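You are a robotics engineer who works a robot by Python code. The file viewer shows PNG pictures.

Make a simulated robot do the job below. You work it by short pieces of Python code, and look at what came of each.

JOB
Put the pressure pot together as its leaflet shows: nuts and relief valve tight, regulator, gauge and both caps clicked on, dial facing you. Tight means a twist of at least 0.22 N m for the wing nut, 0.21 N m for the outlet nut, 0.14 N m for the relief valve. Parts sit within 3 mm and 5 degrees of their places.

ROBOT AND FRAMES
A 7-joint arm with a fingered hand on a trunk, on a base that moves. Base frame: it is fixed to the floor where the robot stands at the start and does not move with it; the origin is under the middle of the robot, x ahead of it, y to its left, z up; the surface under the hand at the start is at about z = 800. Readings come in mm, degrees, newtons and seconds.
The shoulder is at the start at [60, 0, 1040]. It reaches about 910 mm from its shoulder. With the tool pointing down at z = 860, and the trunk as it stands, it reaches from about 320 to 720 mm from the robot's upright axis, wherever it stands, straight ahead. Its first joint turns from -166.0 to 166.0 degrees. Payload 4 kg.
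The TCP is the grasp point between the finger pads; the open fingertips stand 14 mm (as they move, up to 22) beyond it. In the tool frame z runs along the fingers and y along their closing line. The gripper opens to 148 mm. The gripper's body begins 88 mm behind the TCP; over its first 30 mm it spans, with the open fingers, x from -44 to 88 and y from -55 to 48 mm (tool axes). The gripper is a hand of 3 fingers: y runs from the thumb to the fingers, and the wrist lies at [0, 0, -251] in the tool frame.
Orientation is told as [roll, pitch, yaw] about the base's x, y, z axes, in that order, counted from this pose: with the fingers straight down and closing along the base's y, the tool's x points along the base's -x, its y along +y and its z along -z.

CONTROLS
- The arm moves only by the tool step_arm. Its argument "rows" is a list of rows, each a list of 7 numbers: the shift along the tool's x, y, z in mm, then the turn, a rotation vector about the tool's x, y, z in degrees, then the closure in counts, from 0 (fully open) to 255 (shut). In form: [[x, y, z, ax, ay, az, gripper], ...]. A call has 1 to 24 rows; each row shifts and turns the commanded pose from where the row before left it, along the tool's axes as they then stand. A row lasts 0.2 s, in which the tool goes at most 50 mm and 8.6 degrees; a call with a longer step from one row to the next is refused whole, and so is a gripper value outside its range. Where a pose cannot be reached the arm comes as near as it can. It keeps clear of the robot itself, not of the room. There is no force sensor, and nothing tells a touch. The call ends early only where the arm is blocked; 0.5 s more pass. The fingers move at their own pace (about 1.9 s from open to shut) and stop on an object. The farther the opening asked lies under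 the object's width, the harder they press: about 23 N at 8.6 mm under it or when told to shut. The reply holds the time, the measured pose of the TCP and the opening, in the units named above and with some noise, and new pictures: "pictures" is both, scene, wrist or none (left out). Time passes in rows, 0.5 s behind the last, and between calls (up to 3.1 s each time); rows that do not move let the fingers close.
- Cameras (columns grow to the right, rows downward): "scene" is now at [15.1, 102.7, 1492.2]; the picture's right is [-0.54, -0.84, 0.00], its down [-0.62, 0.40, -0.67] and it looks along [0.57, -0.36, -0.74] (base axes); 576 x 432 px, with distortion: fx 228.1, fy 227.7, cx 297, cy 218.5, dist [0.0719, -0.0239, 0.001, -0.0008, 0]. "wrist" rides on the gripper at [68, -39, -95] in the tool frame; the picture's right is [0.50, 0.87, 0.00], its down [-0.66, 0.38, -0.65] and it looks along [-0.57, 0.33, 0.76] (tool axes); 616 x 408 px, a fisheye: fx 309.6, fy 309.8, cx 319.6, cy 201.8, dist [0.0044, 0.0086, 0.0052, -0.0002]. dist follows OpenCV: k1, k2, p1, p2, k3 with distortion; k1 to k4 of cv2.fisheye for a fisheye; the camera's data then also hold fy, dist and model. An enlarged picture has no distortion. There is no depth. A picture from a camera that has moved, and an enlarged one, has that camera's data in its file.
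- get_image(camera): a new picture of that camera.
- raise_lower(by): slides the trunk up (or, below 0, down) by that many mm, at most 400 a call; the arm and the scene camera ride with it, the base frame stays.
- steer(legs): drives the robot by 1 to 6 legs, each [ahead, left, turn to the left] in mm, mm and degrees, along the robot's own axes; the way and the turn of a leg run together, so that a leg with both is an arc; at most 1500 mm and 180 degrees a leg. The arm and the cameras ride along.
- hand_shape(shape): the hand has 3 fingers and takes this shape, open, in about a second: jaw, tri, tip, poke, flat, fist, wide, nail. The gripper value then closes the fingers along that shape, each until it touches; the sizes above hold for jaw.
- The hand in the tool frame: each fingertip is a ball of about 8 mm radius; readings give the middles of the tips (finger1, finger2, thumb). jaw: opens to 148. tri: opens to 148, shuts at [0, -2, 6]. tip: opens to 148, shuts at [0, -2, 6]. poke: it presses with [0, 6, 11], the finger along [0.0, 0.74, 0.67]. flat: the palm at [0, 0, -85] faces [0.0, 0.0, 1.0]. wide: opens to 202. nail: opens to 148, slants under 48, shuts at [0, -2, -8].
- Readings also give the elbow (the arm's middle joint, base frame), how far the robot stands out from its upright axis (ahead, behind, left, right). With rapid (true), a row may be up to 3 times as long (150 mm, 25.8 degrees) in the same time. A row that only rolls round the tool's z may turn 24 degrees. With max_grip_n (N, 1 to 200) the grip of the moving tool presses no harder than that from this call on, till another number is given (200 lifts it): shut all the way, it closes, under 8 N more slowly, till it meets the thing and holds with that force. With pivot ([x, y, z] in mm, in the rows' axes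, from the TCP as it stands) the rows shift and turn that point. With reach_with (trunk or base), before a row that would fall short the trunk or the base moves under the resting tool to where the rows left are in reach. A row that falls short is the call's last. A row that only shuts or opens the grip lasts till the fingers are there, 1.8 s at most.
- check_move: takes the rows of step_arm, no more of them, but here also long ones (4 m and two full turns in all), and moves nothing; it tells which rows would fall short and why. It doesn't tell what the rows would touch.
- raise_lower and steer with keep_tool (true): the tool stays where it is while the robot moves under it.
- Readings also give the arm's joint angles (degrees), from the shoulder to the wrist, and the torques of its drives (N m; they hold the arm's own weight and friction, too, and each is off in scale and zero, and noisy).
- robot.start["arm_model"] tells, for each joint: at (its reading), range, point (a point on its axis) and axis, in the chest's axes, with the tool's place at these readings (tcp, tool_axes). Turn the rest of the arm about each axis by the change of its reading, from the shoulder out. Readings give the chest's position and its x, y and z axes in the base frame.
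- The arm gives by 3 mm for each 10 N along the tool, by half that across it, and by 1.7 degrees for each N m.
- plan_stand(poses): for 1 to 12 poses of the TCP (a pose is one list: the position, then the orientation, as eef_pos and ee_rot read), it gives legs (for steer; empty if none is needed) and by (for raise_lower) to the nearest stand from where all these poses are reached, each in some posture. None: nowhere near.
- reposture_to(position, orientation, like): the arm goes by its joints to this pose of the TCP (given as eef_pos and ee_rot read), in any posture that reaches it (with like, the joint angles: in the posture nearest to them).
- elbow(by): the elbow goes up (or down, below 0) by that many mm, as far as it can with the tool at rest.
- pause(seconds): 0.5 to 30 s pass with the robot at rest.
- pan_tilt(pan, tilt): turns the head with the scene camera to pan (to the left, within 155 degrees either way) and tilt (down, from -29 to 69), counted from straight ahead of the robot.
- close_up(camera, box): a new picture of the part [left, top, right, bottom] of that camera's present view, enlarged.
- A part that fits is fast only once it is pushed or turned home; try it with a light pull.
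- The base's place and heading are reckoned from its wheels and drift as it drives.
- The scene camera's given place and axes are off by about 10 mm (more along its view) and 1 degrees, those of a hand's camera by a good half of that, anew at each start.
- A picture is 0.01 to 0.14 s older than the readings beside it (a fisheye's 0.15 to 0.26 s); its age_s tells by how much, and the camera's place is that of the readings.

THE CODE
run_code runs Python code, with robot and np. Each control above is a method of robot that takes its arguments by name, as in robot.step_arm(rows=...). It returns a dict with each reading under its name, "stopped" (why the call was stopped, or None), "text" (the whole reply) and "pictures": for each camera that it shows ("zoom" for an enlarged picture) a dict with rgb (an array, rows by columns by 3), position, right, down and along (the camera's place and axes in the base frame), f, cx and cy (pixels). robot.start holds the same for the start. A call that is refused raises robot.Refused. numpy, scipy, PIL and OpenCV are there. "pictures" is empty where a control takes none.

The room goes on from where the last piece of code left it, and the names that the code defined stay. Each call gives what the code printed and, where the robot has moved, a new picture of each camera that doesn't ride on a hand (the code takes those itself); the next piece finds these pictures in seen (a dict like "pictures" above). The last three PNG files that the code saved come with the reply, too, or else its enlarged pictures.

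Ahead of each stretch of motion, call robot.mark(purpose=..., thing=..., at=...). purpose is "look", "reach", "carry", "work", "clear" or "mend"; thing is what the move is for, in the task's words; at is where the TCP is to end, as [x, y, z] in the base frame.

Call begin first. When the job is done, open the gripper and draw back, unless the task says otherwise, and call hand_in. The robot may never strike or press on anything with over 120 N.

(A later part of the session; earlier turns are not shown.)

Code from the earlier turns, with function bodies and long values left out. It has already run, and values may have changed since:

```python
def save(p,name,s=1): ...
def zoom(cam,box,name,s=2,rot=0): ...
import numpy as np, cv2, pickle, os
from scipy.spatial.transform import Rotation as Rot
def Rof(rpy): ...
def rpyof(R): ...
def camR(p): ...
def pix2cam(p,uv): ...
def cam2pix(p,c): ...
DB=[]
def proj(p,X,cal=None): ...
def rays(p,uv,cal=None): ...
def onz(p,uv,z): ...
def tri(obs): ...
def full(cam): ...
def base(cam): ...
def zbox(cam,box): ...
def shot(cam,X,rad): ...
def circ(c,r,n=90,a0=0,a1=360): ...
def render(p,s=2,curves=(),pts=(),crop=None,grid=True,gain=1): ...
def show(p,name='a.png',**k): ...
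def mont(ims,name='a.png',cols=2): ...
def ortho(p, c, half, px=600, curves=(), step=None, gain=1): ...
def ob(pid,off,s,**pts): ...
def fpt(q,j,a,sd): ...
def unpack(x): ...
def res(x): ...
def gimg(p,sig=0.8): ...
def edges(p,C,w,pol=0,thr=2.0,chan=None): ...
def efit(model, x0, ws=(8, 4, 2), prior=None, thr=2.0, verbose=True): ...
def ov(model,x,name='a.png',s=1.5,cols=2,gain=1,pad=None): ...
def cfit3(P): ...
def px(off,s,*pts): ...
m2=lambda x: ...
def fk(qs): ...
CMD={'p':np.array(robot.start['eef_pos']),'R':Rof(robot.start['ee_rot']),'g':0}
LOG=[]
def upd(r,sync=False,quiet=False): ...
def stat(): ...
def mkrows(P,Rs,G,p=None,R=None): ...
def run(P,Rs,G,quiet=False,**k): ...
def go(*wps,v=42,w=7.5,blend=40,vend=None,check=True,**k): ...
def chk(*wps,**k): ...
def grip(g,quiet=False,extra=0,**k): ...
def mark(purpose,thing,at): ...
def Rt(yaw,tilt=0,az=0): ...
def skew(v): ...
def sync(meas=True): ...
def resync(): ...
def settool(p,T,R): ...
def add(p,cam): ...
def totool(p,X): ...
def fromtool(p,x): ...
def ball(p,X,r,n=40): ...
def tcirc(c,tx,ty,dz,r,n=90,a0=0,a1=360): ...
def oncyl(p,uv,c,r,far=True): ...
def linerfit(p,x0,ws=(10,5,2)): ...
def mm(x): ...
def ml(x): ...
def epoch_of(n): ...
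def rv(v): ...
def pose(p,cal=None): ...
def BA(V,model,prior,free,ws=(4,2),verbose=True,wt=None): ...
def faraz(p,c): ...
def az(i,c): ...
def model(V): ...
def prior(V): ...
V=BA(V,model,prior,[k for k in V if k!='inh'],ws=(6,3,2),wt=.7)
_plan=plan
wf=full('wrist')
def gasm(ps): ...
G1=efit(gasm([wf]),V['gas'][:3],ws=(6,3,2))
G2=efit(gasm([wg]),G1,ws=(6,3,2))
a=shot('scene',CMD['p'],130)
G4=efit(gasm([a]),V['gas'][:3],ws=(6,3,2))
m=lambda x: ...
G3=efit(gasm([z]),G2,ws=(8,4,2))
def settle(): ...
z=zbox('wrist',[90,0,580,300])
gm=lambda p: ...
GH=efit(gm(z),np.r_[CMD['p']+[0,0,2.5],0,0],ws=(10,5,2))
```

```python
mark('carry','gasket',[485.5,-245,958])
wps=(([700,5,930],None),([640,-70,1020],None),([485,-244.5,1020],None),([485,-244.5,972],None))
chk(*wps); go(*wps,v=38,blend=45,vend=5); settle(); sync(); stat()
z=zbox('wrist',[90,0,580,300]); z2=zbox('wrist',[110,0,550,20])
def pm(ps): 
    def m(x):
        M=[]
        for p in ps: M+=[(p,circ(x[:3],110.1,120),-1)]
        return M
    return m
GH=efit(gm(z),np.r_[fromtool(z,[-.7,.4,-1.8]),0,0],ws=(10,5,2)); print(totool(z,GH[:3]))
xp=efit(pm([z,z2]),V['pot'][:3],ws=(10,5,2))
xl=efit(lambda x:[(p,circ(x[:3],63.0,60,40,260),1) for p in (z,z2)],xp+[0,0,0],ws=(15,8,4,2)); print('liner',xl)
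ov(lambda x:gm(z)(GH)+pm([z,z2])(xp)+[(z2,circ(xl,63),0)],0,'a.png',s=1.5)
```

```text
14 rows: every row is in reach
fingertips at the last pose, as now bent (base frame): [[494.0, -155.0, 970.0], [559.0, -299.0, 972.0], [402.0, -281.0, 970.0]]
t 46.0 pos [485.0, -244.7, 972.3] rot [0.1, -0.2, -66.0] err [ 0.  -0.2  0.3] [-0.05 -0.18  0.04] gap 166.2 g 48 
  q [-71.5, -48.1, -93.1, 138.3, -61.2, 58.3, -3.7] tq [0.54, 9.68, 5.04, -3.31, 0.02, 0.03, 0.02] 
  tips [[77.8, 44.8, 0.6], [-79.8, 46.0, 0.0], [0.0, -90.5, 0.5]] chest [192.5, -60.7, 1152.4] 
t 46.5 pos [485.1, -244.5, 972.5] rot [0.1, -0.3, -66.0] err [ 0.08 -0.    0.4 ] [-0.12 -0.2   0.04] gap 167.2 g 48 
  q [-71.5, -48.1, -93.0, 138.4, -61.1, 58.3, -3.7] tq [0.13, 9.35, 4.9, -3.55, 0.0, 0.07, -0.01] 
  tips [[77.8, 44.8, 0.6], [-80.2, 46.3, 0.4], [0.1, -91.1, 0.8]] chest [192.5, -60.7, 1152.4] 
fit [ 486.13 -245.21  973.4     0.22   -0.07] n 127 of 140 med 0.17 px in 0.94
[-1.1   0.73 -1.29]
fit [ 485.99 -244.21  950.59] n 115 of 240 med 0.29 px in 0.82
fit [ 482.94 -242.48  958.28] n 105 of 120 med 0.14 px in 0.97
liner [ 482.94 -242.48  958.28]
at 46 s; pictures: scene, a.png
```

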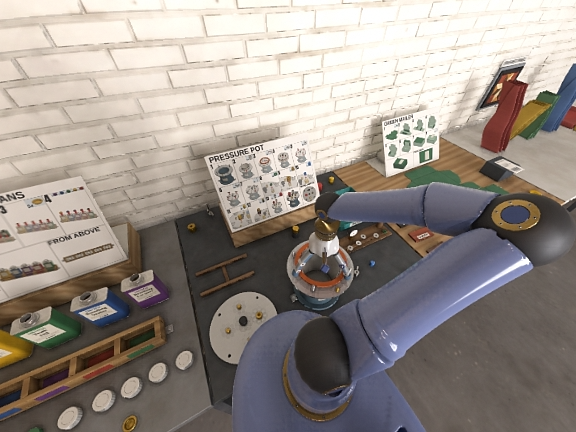

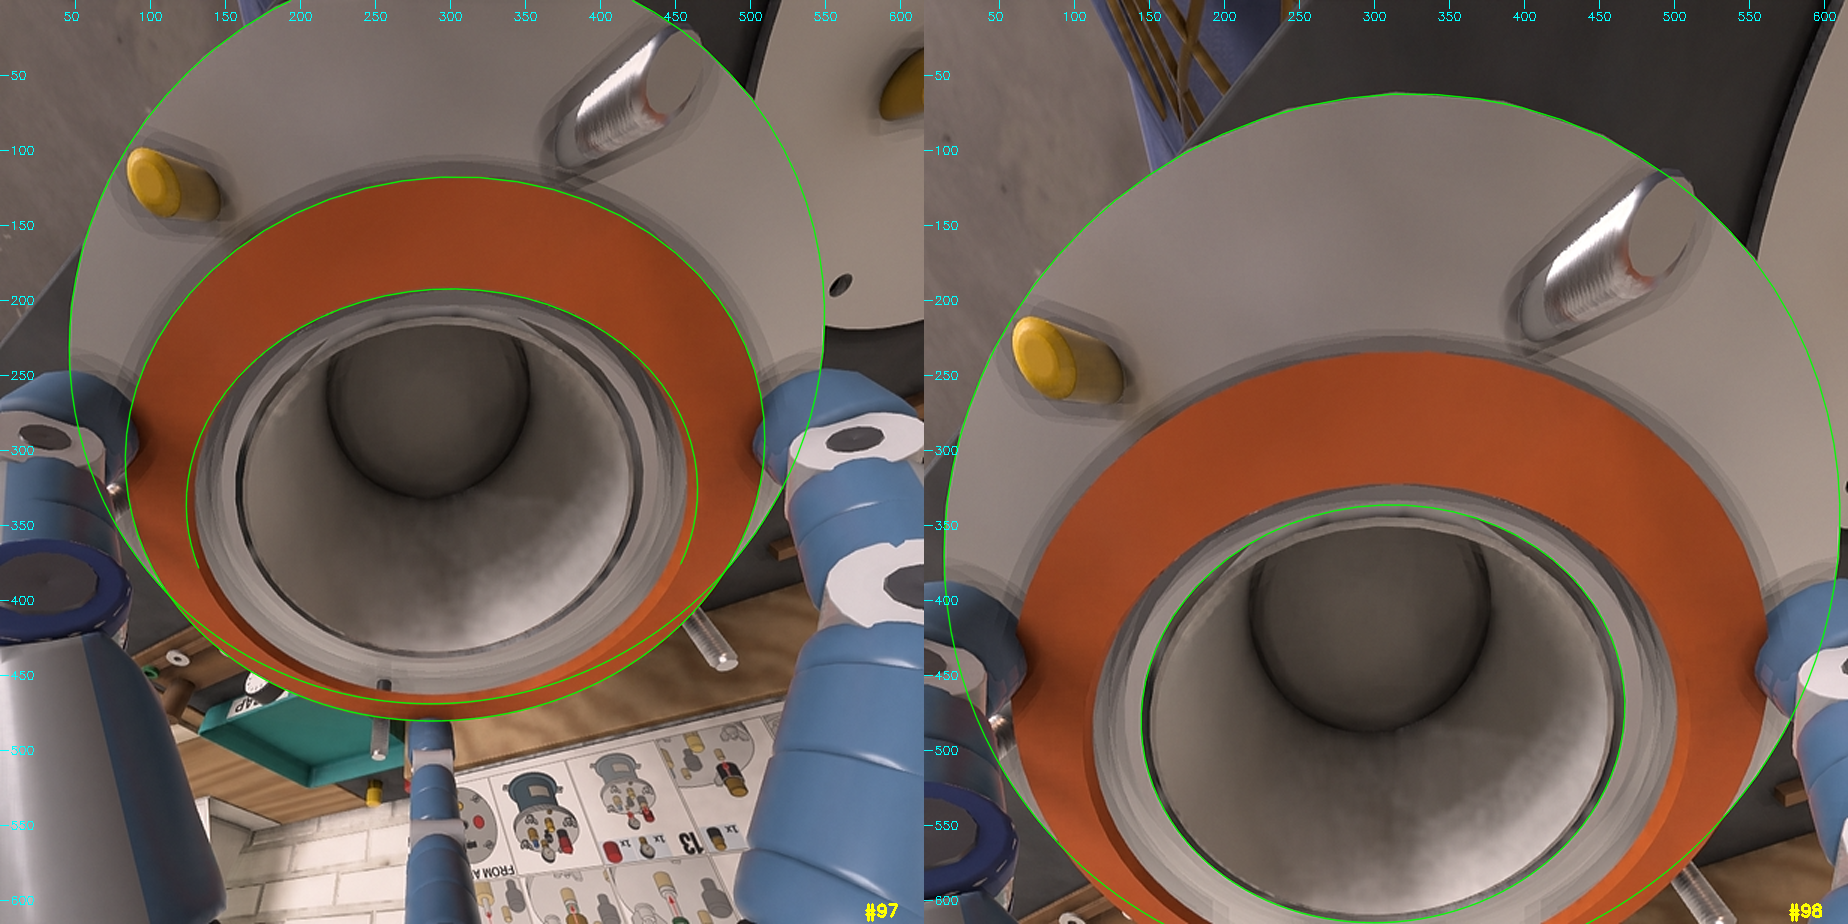

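```python
def pm(ps): 
    def m(x):
        M=[]
        for p in ps: M+=[(p,circ(x[:3],110.1,120),-1),(p,circ(x[:3]+np.array([0,0,3.]),65.95,90),1)]
        return M
    return m
xp=efit(pm([z,z2]),xp,ws=(3,2)); d=xp[:2]-GH[:2]; print(d)
go((np.r_[CMD['p'][:2]+d,xp[2]+8.6],None),v=8,vend=2); settle(); stat()
z=zbox('wrist',[90,0,580,300]); z2=zbox('wrist',[110,0,550,20])
GH=efit(gm(z),np.r_[fromtool(z,[-1.1,.7,-1.3]),0,0],ws=(6,3,2)); print(totool(z,GH[:3]))
xp=efit(pm([z,z2]),xp,ws=(6,3,2)); print(xp-GH[:3])
a=shot('scene',[486,-245,953],110)
mont([render(z,s=1.5),render(a,s=1.5)])
```

```text
fit [ 485.9  -244.22  950.47] n 269 of 420 med 0.20 px in 0.87
[-0.23  0.99]
t 47.7 pos [485.1, -241.9, 959.4] rot [0.0, -0.2, -66.2] err [0.31 1.61 0.33] [-0.07 -0.06 -0.16] gap 168.2 g 48 
  q [-73.1, -49.3, -95.5, 139.0, -64.0, 57.3, -1.6] tq [-0.13, 10.0, 4.84, -3.03, -0.06, 0.03, 0.03] 
  tips [[77.8, 44.8, 0.6], [-78.6, 46.1, 0.2], [0.2, -90.1, 0.3]] chest [192.5, -60.8, 1152.2] 
t 48.2 pos [485.0, -241.9, 959.5] rot [0.1, -0.4, -66.0] err [0.21 1.61 0.43] [-0.21 -0.24  0.04] gap 168.2 g 48 
  q [-73.1, -49.3, -95.5, 139.0, -64.0, 57.3, -1.6] tq [0.15, 9.44, 4.84, -3.23, -0.04, 0.06, -0.02] 
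  tips [[77.8, 44.8, 0.6], [-78.6, 46.1, 0.2], [0.2, -90.1, 0.3]] chest [192.5, -60.7, 1152.2] 
fit [ 485.87 -243.81  960.54    0.07    0.15] n 135 of 140 med 0.16 px in 0.96
[-0.72  0.86 -1.47]
fit [ 485.64 -244.29  950.41] n 244 of 420 med 0.21 px in 0.92
[ -0.22  -0.47 -10.13]
at 48 s; pictures: scene, a.png
```

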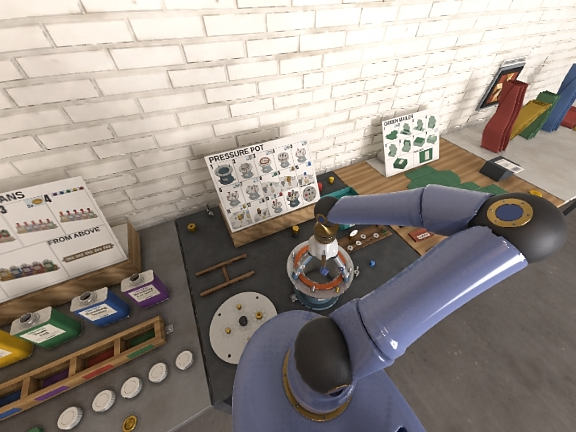

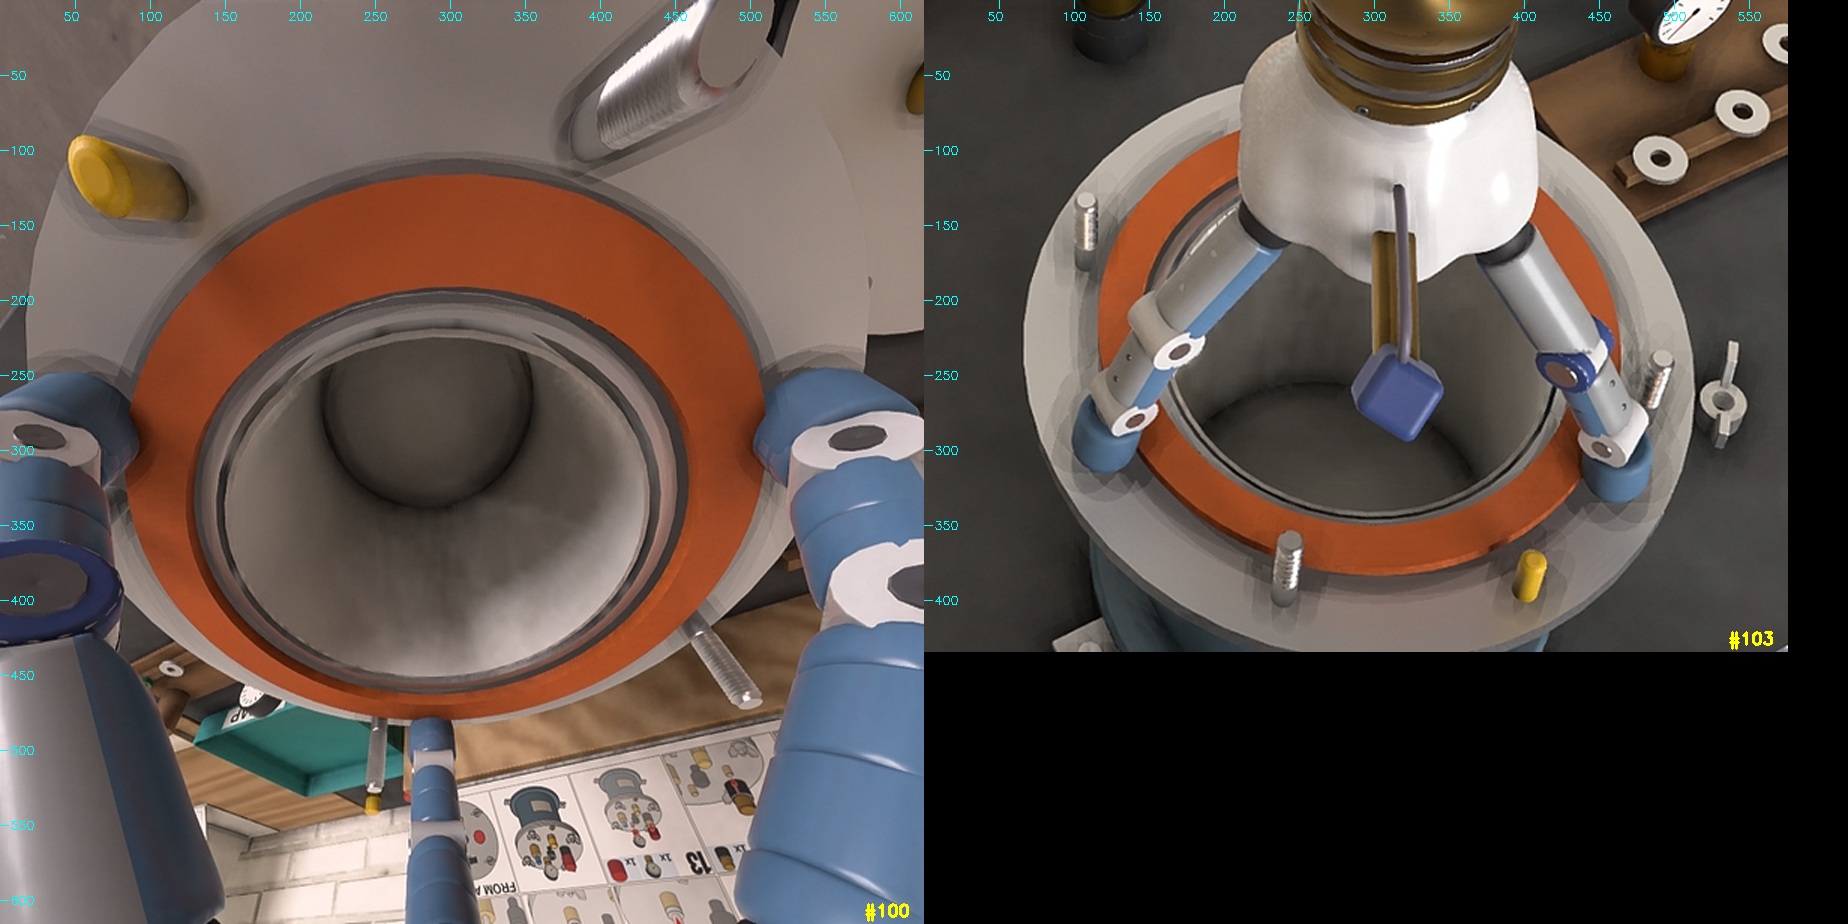

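```python
go((CMD['p']+[-.2,-.45,-1.3],None),v=4,quiet=True)
mark('clear','gasket',CMD['p']+[0,0,50])
grip(30); settle()
z=zbox('wrist',[90,0,580,300]); z2=zbox('wrist',[110,0,550,20])
GH=efit(gm(z),np.r_[xp+[0,0,6],0,0],ws=(10,5,2)); xp=efit(pm([z,z2]),xp,ws=(6,3,2)); print(GH[:3]-xp)
a=shot('scene',[486,-245,953],110)
mont([render(z,s=1.5),render(a,s=1.5)])
```

```text
t 49.9 pos [484.7, -244.1, 958.3] rot [0.1, -0.4, -66.0] err [ 0.11 -0.14  0.53] [-0.21 -0.24  0.04] gap 177.9 g 30 
  q [-73.1, -49.4, -95.8, 139.0, -64.3, 57.2, -1.7] tq [0.13, 9.58, 4.76, -3.19, -0.03, 0.06, -0.01] 
  tips [[84.1, 47.9, -3.8], [-83.7, 48.8, -3.3], [0.0, -96.7, -4.6]] chest [192.5, -60.7, 1152.2] 
fit [ 485.66 -244.09  955.26    0.15    0.16] n 138 of 140 med 0.10 px in 1.00
fit [ 486.01 -243.84  950.31] n 273 of 420 med 0.22 px in 0.95
[-0.35 -0.25  4.95]
at 50 s; pictures: scene, a.png
```

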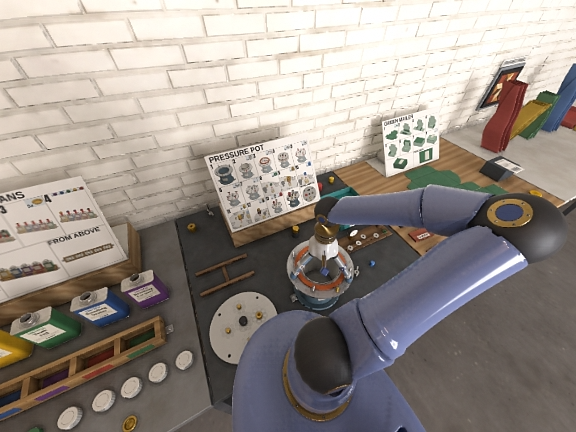

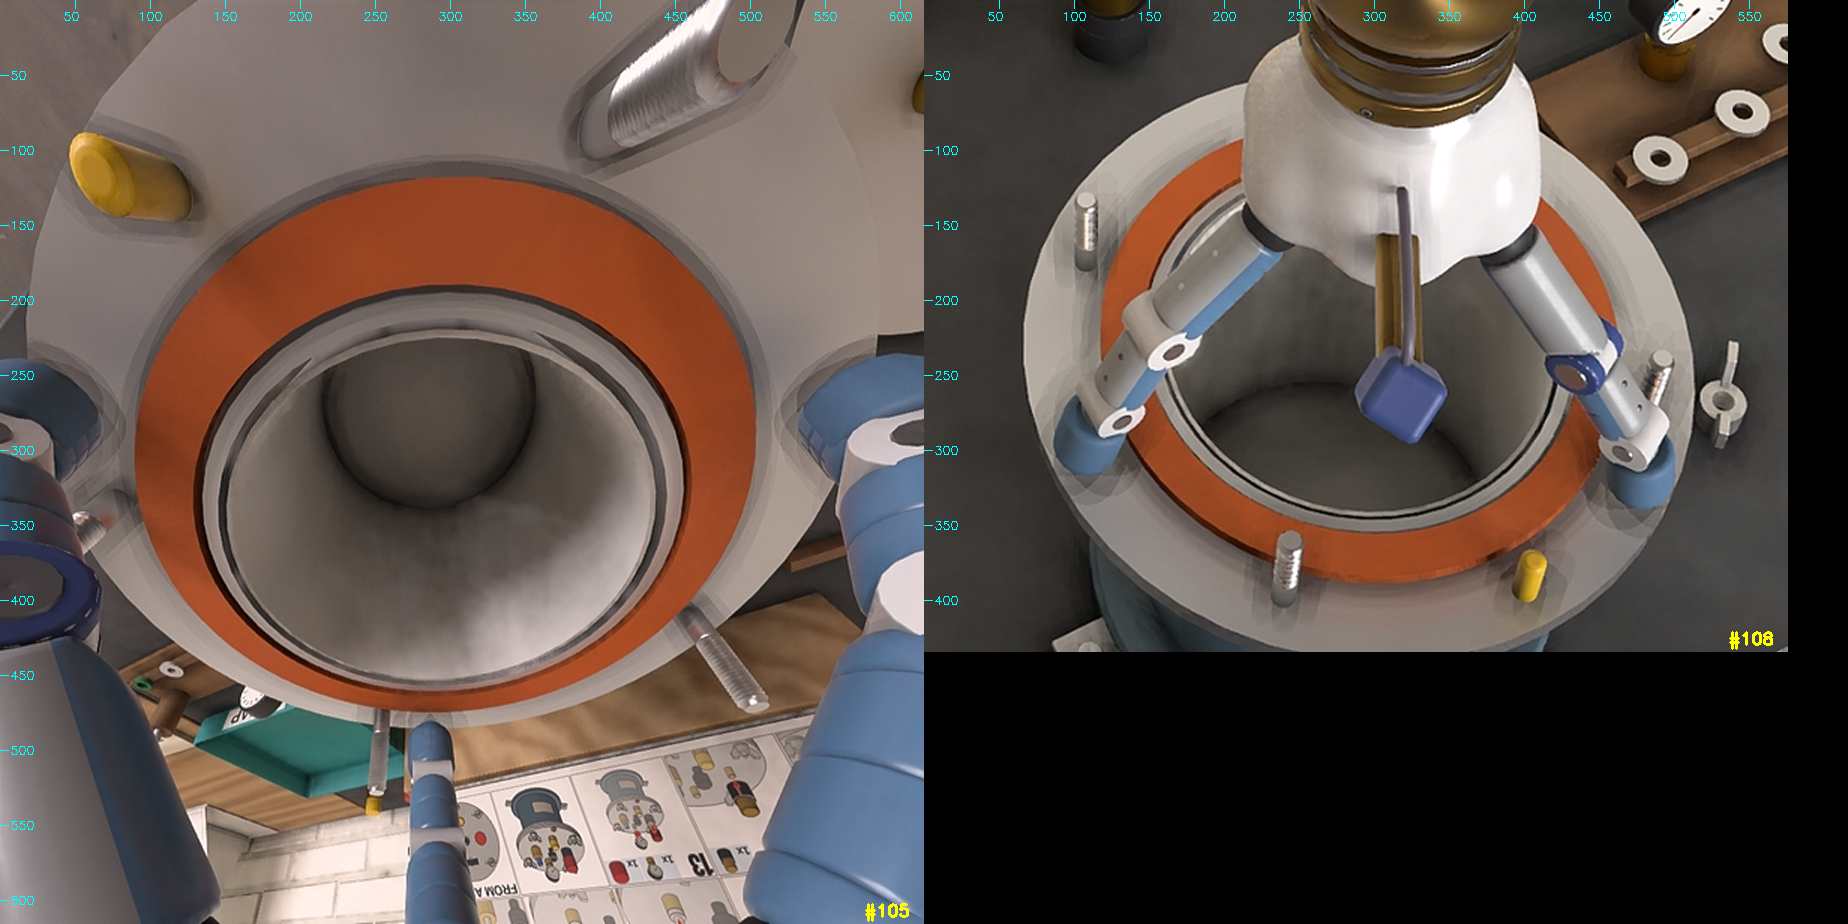

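```python
lib8=r'''
def sil(p,c,r,z0,z1,n=10,axis=None):
    o,_=pose(p); c=np.array(c,float)
    if axis is None: c=np.r_[c[:2],0]; ax=np.array([0,0,1.])
    else: ax=np.array(axis,float)
    d=o-c; d=d-ax*(d@ax); L=np.linalg.norm(d); d/=L; t=np.cross(ax,d); k=min(r/L,.999); zs=np.linspace(z0,z1,n)[:,None]
    return [c+r*(k*d+s*np.sqrt(1-k*k)*t)+zs*ax for s in (1,-1)]
def pol(c,r,a,z=0): return np.array([c[0]+r*np.cos(np.radians(a)),c[1]+r*np.sin(np.radians(a)),c[2]+z])
'''
open('lib8.py','w').write(lib8); exec(lib8)
P0=V['pot'][:3]; print(P0, V['lid'])
ps=[DB[i] for i in (4,21,28,31,41,108,22)]
def ms(x):
    M=[]
    for p in ps:
        for k in range(4):
            c=pol(P0,x[1],x[0]+45+90*k)
            M.append((p,circ([c[0],c[1],P0[2]+x[3]],x[4],16),0))
            if p['cam']=='scene': M+=[(p,s,0) for s in sil(p,c,x[2],P0[2]+2,P0[2]+11,6)]
    return M
xs=efit(ms,[-6.5,94.2,4,35.5,3.1],ws=(4,2,1.5))
ims=[]
for p in (DB[21],DB[28],DB[108]):
    for k in range(4):
        c=pol(P0,xs[1],xs[0]+45+90*k,18); uv=proj(p,c)[0]
        if 40<uv[0]<p['rgb'].shape[1]-30 and 40<uv[1]<p['rgb'].shape[0]-30: ims.append(render(p,s=5,crop=np.r_[uv-40,uv+40],curves=[m[1] for m in ms(xs) if m[0] is p],grid=False))
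mont(ims,'a.png',4)
Ld=V['lid']; ps=[DB[i] for i in (2,3,19,20,29,30,79)]
mk=lambda x:[(p,s,0) for p in ps for s in sil(p,Ld,x[0],Ld[2]+22,Ld[2]+33,6)]+[(p,circ([Ld[0],Ld[1],Ld[2]+x[1]],x[0],16,faraz(p,Ld)+110,faraz(p,Ld)+250),0) for p in ps]+[(p,circ([Ld[0],Ld[1],Ld[2]+x[2]],x[3],30),0) for p in ps]
xk=efit(mk,[13,18,37.5,10],ws=(5,3,2)); ov(lambda x:[m for m in mk(x) if m[0]['id'] in (2,3,30)],xk,'b.png',pad=30,cols=3,gain=1.8)
```

```text
[ 485.49 -244.79  949.67] [505.24  37.9  807.34 110.19  -6.54  94.22   4.78]
fit [-5.31 94.23  3.82 36.98  2.94] n 568 of 688 med 0.14 px in 0.93
fit [12.86 17.91 38.74  9.77] n 357 of 406 med 0.25 px in 0.80
at 50 s; pictures: a.png
```

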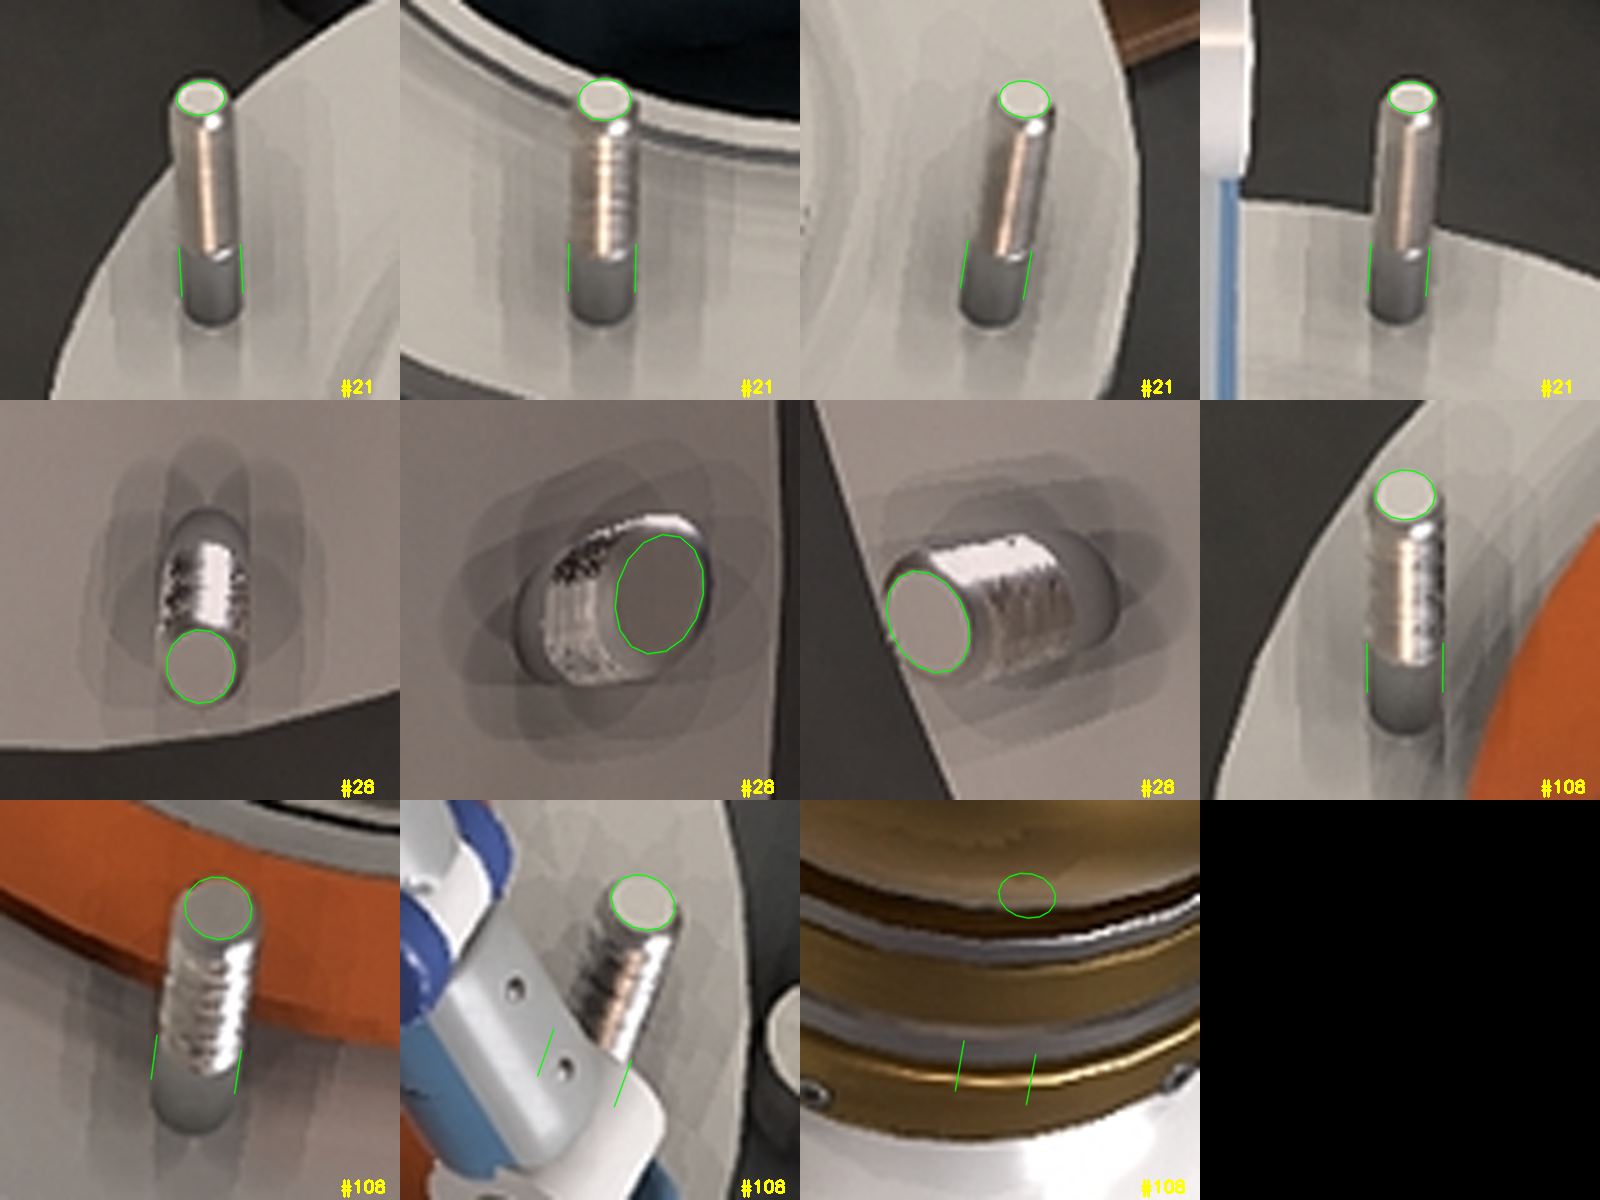

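```python
STUD=dict(a=xs[0],R=xs[1],h=xs[3])
go((CMD['p']+[10,0,70],None),v=30,quiet=True); sync()
r=robot.hand_shape(shape='tri'); CMD['g']=0; upd(r,quiet=True)
mark('reach','lid',[505.2,37.9,839])
wps=(([545,-100,1020],None,110),([520,30,940],None,165),([505.2,37.9,872],Rt(-66),170))
chk(*wps); go(*wps,blend=50); settle(); sync(); stat()
def lidm(ps,rim=True):
    def m(x):
        M=[]; Q=rv([x[4],x[5],0]) if len(x)>4 else np.eye(3); c=np.array(x[:3]); T=lambda C:c+C@Q.T
        for p in ps:
            if rim: M.append((p,T(circ([0,0,0],110.19,120)),-1))
            for k in range(4): M.append((p,T(circ(pol([0,0,0],94.22,x[3]+45+90*k),4.78,24)),1))
        return M
    return m
z=zbox('wrist',[110,0,550,20]); wf=full('wrist')
xl=efit(lidm([z,wf]),V['lid'][[0,1,2,4]],ws=(8,4,2)); ov(lidm([z,wf]),xl,'a.png',s=1.5); print(totool(z,xl[:3]))
```

```text
11 rows: every row is in reach
fingertips at the last pose, as now bent (base frame): [[514.0, 121.0, 866.0], [572.0, -11.0, 865.0], [430.0, 5.0, 865.0]]
t 55.4 pos [503.3, 39.1, 871.7] rot [0.0, -0.4, -66.0] err [-1.9  1.2 -0.3] [-0.37 -0.16 -0.  ] gap 49.1 g 170 
  q [-149.4, -45.9, -122.7, 144.2, -81.3, 37.9, 71.6] tq [0.69, 10.84, 3.74, -1.38, -0.01, -0.03, 0.02] 
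  tips [[26.9, 15.7, 5.3], [-27.9, 15.7, 5.9], [-0.2, -34.0, 6.1]] chest [192.5, -60.3, 1152.5] 
t 55.9 pos [503.5, 38.7, 872.0] rot [0.1, -0.4, -66.0] err [-1.34  0.67  0.09] [-0.29 -0.23 -0.01] gap 49.9 g 170 
  q [-149.3, -45.8, -122.7, 144.2, -81.2, 37.8, 71.6] tq [0.11, 10.98, 3.56, -1.62, 0.0, -0.01, -0.03] 
  tips [[27.9, 16.0, 5.7], [-27.9, 15.7, 6.0], [0.2, -33.3, 5.8]] chest [192.6, -60.6, 1152.4] 
fit [506.1   37.92 808.87  -6.33] n 297 of 432 med 0.21 px in 0.96
[-0.56  1.1  63.04]
at 56 s; pictures: scene, a.png
```

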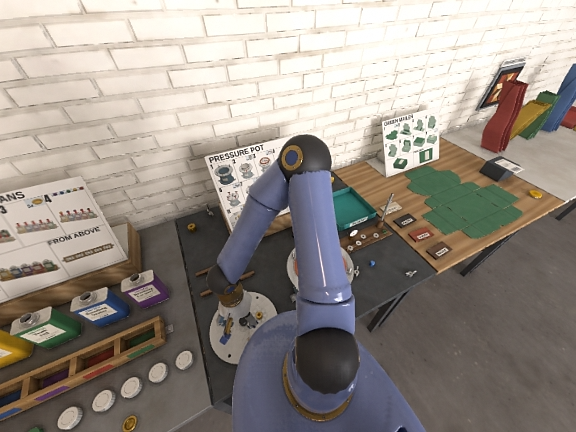

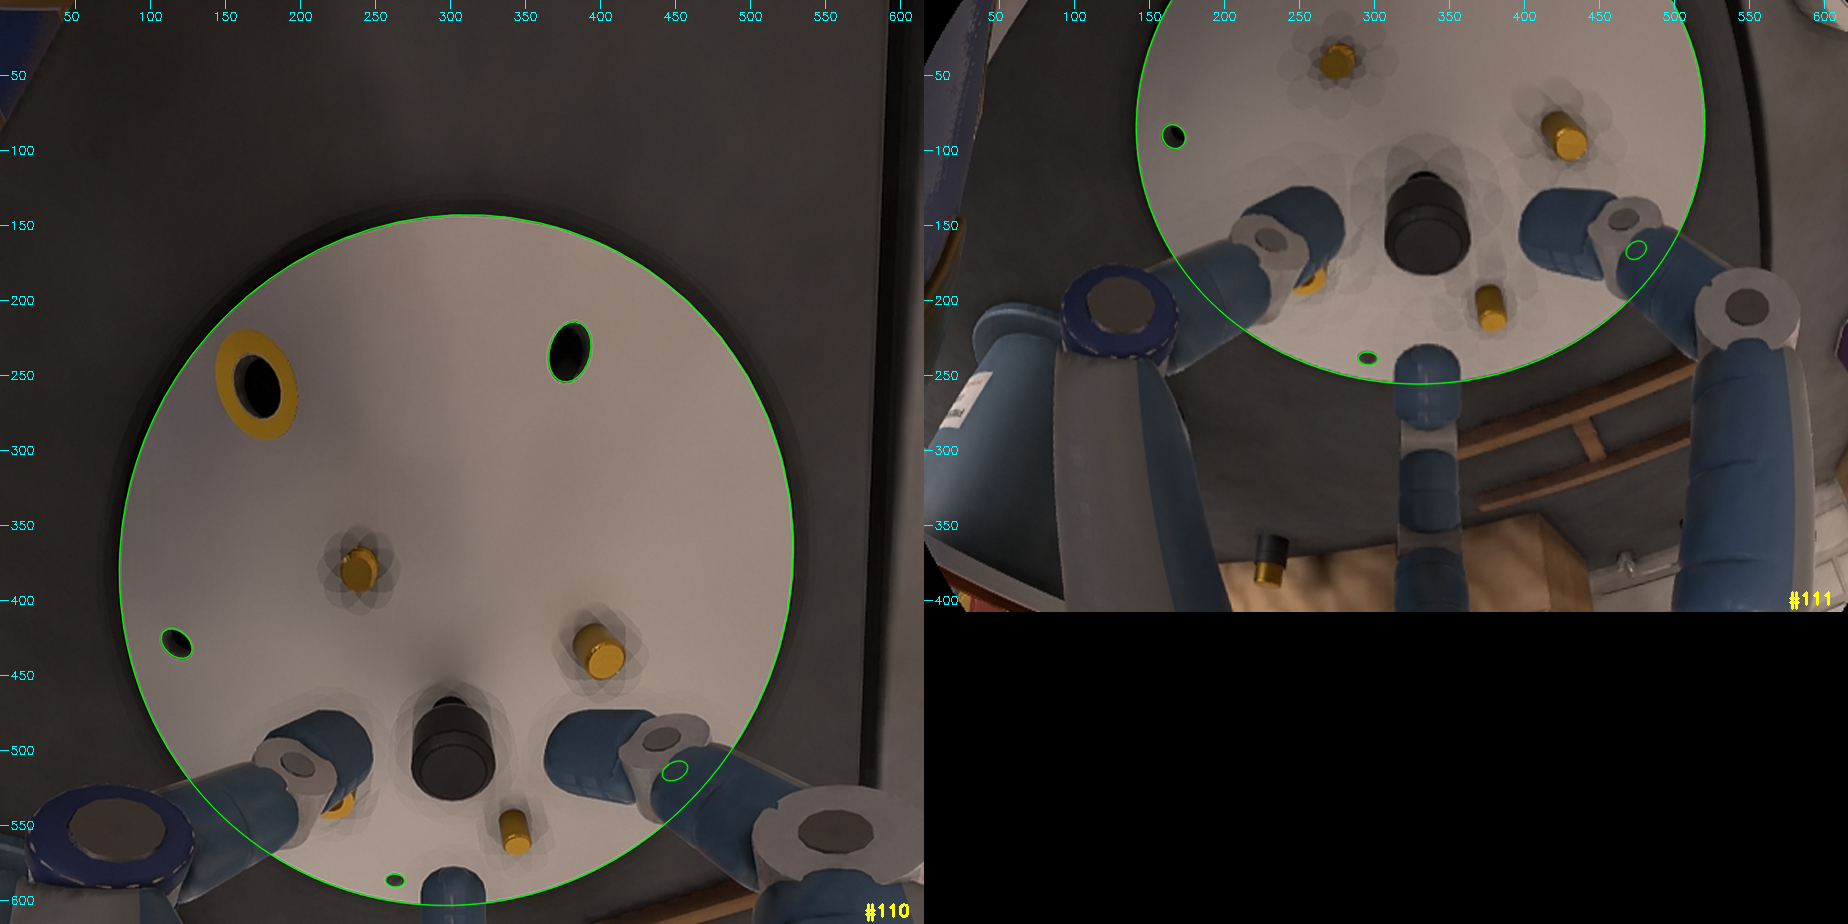

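```python
wps=(([xl[0],xl[1],xl[2]+32],None,180),)
chk(*wps,([510,38,870],None),([560,20,880],None),([560,10,1040],None),([485.5,-244.8,1040],None))
go(*wps,v=16,vend=3,quiet=True)
grip(255,max_grip_n=25)
mark('carry','lid',[485.5,-244.8,993])
go((CMD['p']+[0,0,12],None),(CMD['p']+[25,-5,30],None),v=14,blend=8); settle(); sync(); stat()
z=zbox('wrist',[110,0,550,20]); wf=full('wrist')
xh=efit(lidm([z,wf]),np.r_[fromtool(z,[0,0,32]),xl[3],0,0],ws=(10,5,2)); ov(lidm([z,wf]),xh,'a.png',s=1.5); print(totool(z,xh[:3]))
```

```text
15 rows: every row is in reach
fingertips at the last pose, as now bent (base frame): [[488.0, -213.0, 1034.0], [511.0, -264.0, 1034.0], [455.0, -258.0, 1033.0]]
t 58.2 pos [506.1, 37.5, 839.9] rot [0.0, -0.4, -66.2] err [-0.   -0.42 -0.97] [-0.33 -0.13 -0.21] gap 21.0 g 255 
  q [-148.5, -56.1, -123.4, 142.8, -92.3, 44.2, 77.9] tq [-0.36, 11.1, 3.96, -0.85, -0.08, 0.09, 0.02] 
  tips [[15.3, 8.3, 5.6], [-14.9, 7.8, 5.8], [0.2, -18.6, 5.2]] chest [192.7, -60.6, 1152.0] 
t 60.3 pos [530.8, 33.7, 871.0] rot [0.0, -0.3, -66.2] err [-0.3   0.78  0.13] [-0.24 -0.09 -0.21] gap 21.3 g 255 
  q [-141.9, -55.8, -115.6, 139.9, -83.3, 49.0, 67.2] tq [0.1, 12.57, 6.45, -1.81, -0.03, 0.0, -0.01] 
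  tips [[15.3, 8.3, 5.6], [-15.0, 9.2, 5.1], [0.2, -18.6, 5.2]] chest [192.2, -59.7, 1155.2] 
t 60.8 pos [530.9, 33.7, 871.0] rot [0.0, -0.3, -66.2] err [-0.21  0.65  0.15] [-0.21 -0.08 -0.19] gap 21.3 g 255 
  q [-141.9, -55.8, -115.6, 139.8, -83.3, 49.0, 67.2] tq [0.1, 12.78, 6.48, -1.94, -0.02, 0.04, -0.01] 
  tips [[15.3, 8.3, 5.6], [-12.9, 8.5, 6.0], [0.2, -18.6, 5.2]] chest [192.3, -59.7, 1155.2] 
fit [530.56  33.49 838.87  -5.47   0.29  -0.37] n 246 of 432 med 0.19 px in 0.93
[ 0.67 -0.33 31.98]
at 61 s; pictures: scene, a.png
```

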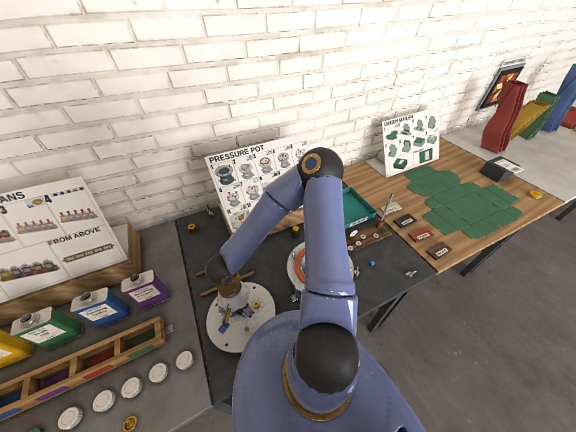

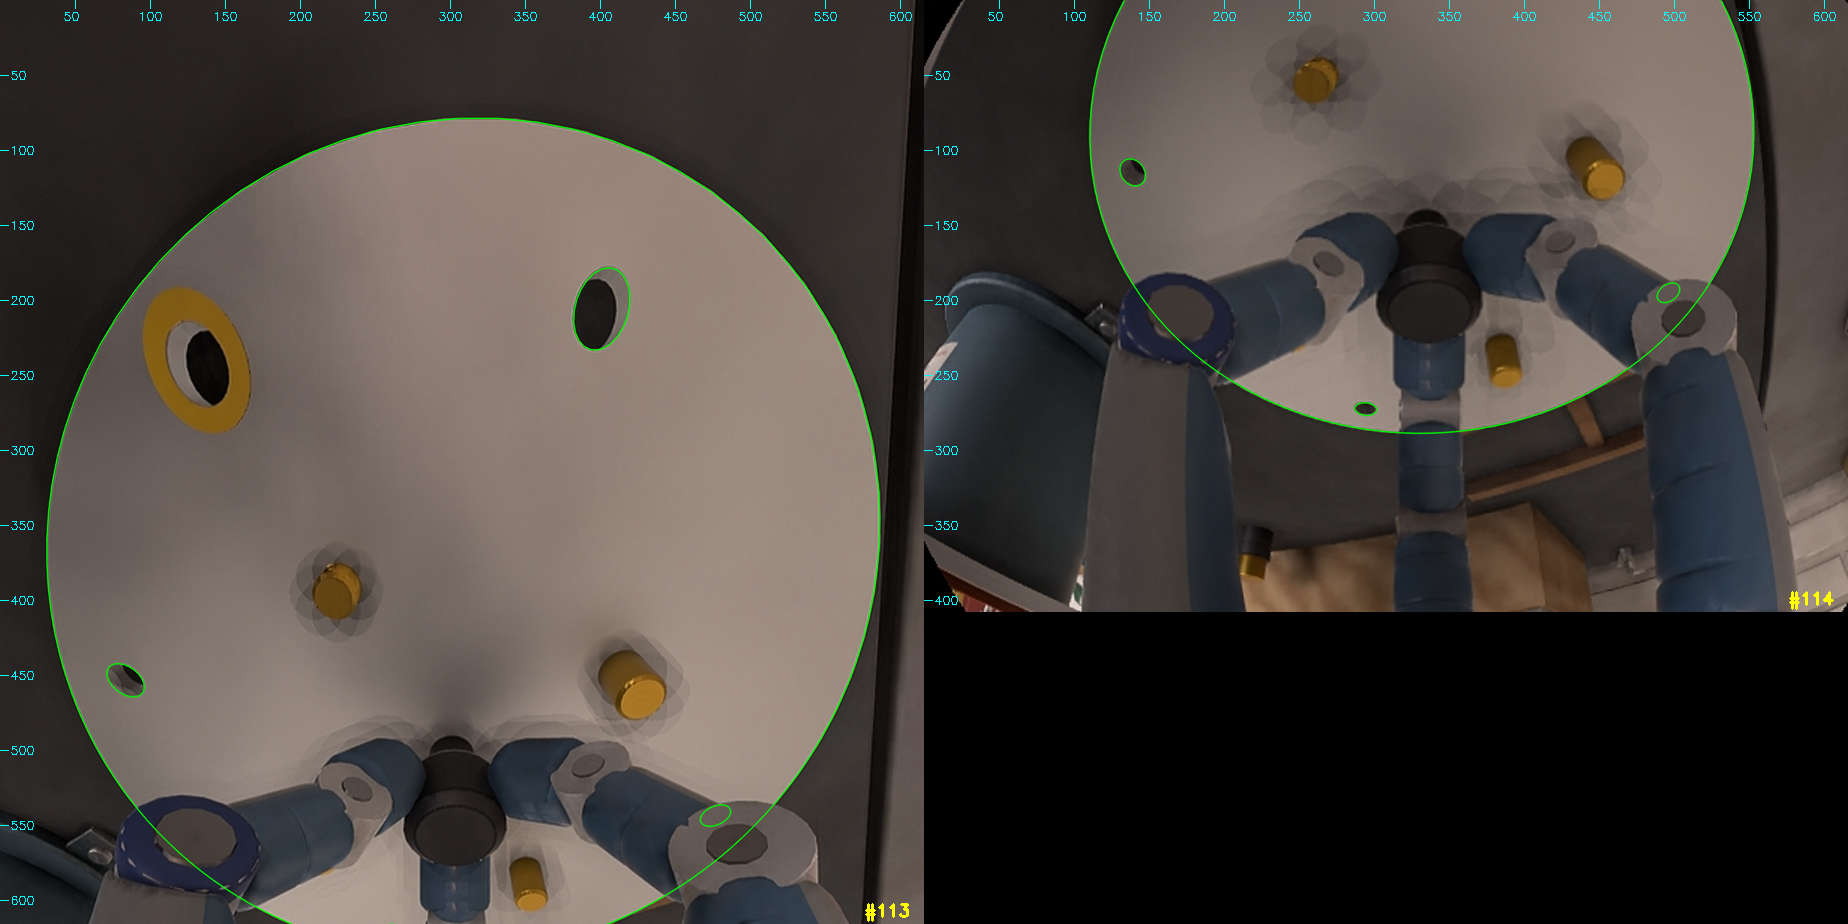

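```python
LH=totool(z,xh[:3])
Rn=rv([0,0,STUD['a']+.15-xh[3]])@CMD['R']
tgt=np.array([485.8,-244.3,997.5])-Rn@LH
wps=(([562,18,900],None),([562,0,1048],None),(tgt+[0,0,16],Rn),(tgt,None))
go(*wps,v=30,blend=35,vend=4); settle(); sync(); stat()
z=zbox('wrist',[110,0,550,20]); wf=full('wrist'); a=shot('scene',[486,-245,975],125)
xh=efit(lidm([z,wf]),np.r_[fromtool(z,LH),STUD['a'],0,0],ws=(10,5,2)); print(totool(z,xh[:3]))
mont([render(z,s=1.5,gain=1.3),render(a,s=1.5)])
```

```text
t 64.9 pos [486.0, -245.2, 1029.1] rot [0.2, 0.0, -66.0] err [-0.35 -0.46 -0.38] [ 0.14 -0.14 -0.29] gap 21.4 g 255 
  q [-69.3, -64.2, -75.5, 134.6, -61.7, 81.5, 1.0] tq [-0.15, 11.54, 8.01, -4.65, -0.09, 0.01, 0.02] 
  tips [[15.3, 8.3, 5.6], [-14.0, 7.7, 6.1], [0.2, -18.6, 5.2]] chest [192.7, -60.5, 1154.7] 
t 65.4 pos [486.2, -245.2, 1029.1] rot [0.2, 0.0, -66.0] err [-0.03 -0.36 -0.25] [ 0.12 -0.13 -0.25] gap 21.4 g 255 
  q [-69.3, -64.2, -75.5, 134.6, -61.8, 81.4, 1.0] tq [0.14, 11.01, 8.12, -4.85, -0.02, 0.04, -0.01] 
  tips [[15.3, 8.3, 5.6], [-14.0, 7.7, 6.1], [0.2, -18.6, 5.2]] chest [192.7, -60.6, 1154.7] 
fit [ 485.67 -244.65  996.87   -4.74    0.01   -0.81] n 246 of 432 med 0.18 px in 0.93
[ 0.44 -0.45 32.47]
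at 65 s; pictures: scene, a.png
```

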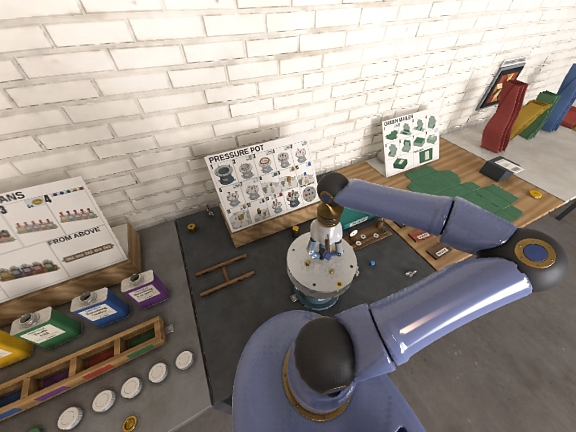

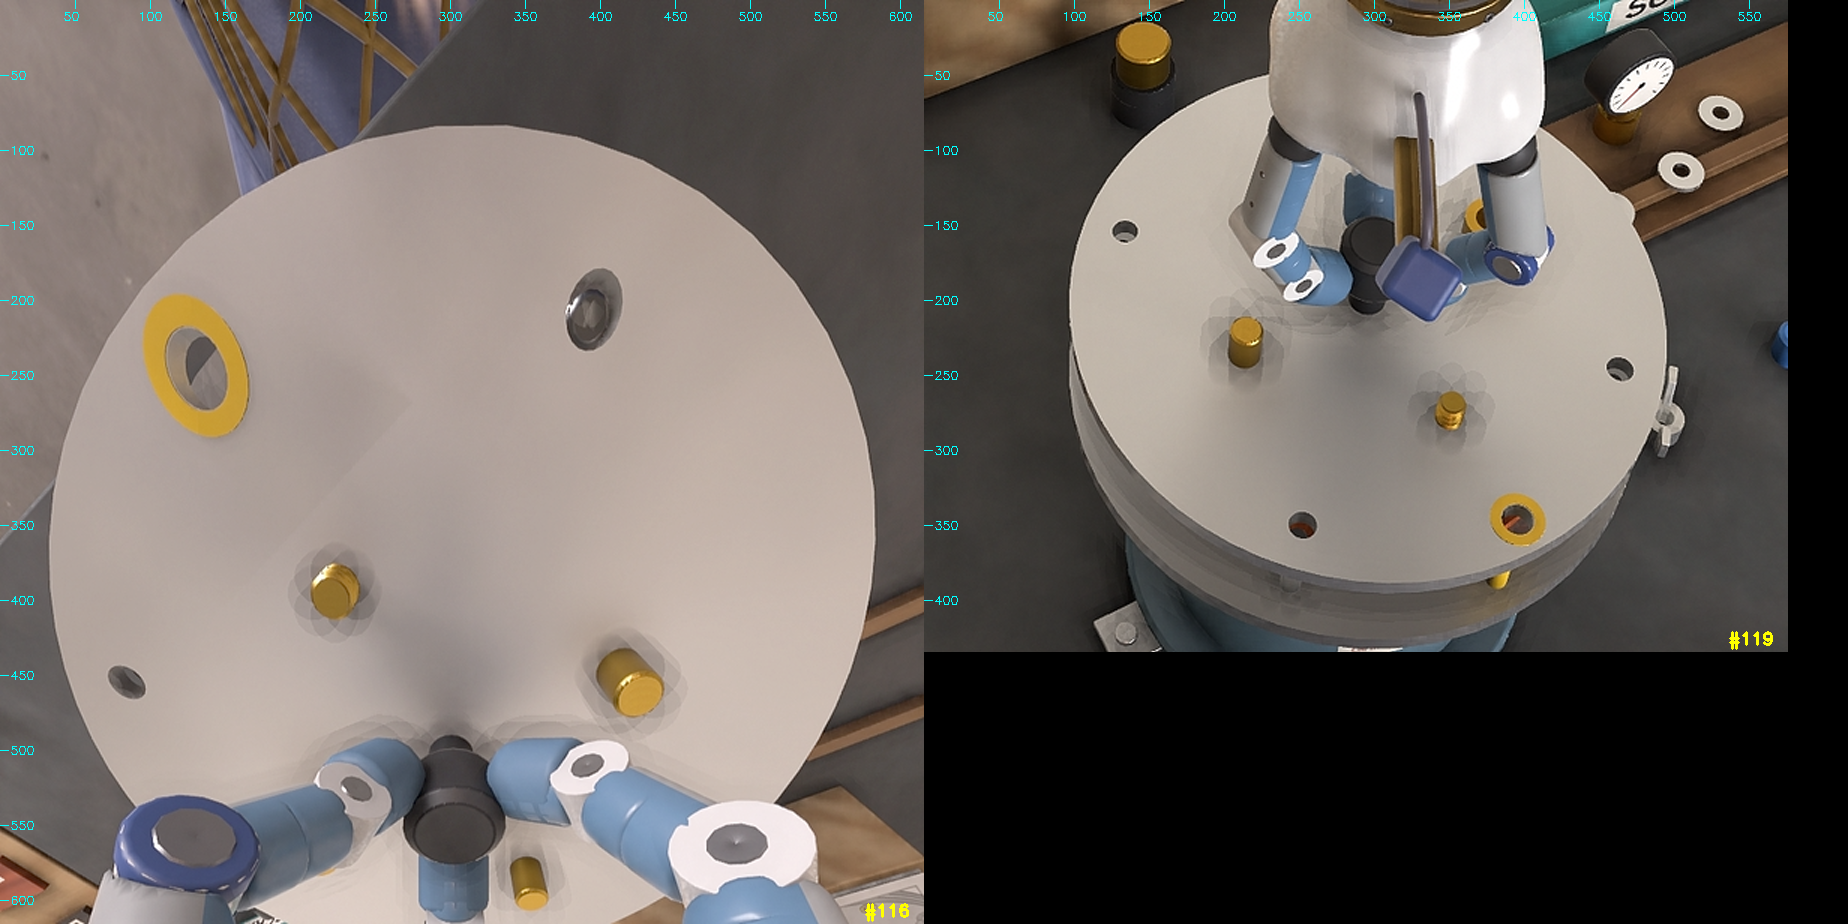

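```python
xa=efit(lidm([a]),xh,ws=(4,2,1.5))
xa2=efit(lambda x:lidm([a])(np.r_[x[:2],xh[2],x[2],xh[4:]]),xh[[0,1,3]],ws=(3,1.5))
az_=faraz(a,P0)+180
xf=efit(lambda x:[(a,circ([x[0],x[1],P0[2]],110.08,60,az_-85,az_+85),0)],P0[:2],ws=(3,1.5))
def stm(ps): return lambda x:[(p,circ(pol([x[0],x[1],P0[2]],94.23,x[2]+45+90*k,37),2.94,16),0) for p in ps for k in range(4)]+[(p,circ([x[0],x[1],P0[2]],110.08,90),-1) for p in ps]
for i in (103,108): efit(stm([DB[i]]),[P0[0],P0[1],-5.3],ws=(3,1.5))
h=zbox('wrist',[330,0,470,10])
c=pol(xh,94.22,xh[3]+135); st=pol([485.8,-244.3,950.3],94.23,STUD['a']+.15+135,37)
uv=proj(z,c)[0]
show(z,'a.png',s=8,crop=np.r_[uv-55,uv+55],gain=1.5,curves=[circ(st,2.94),circ(st-[0,0,1],4),lidm([z])(xh)[2][1]])
show(z,'b.png',s=8,crop=np.r_[uv-55,uv+55],gain=1.5)
```

```text
fit [ 484.93 -245.78  995.42   -5.06    0.1    -1.06] n 174 of 216 med 0.08 px in 0.99
fit [ 484.33 -245.26   -5.12] n 175 of 216 med 0.19 px in 0.91
fit [ 485.34 -244.82] n 54 of 60 med 0.15 px in 0.93
fit [ 485.23 -244.62   -5.31] n 117 of 154 med 0.15 px in 0.96
fit [ 485.31 -244.71   -5.31] n 125 of 154 med 0.13 px in 0.91
at 65 s; pictures: a.png, b.png
```

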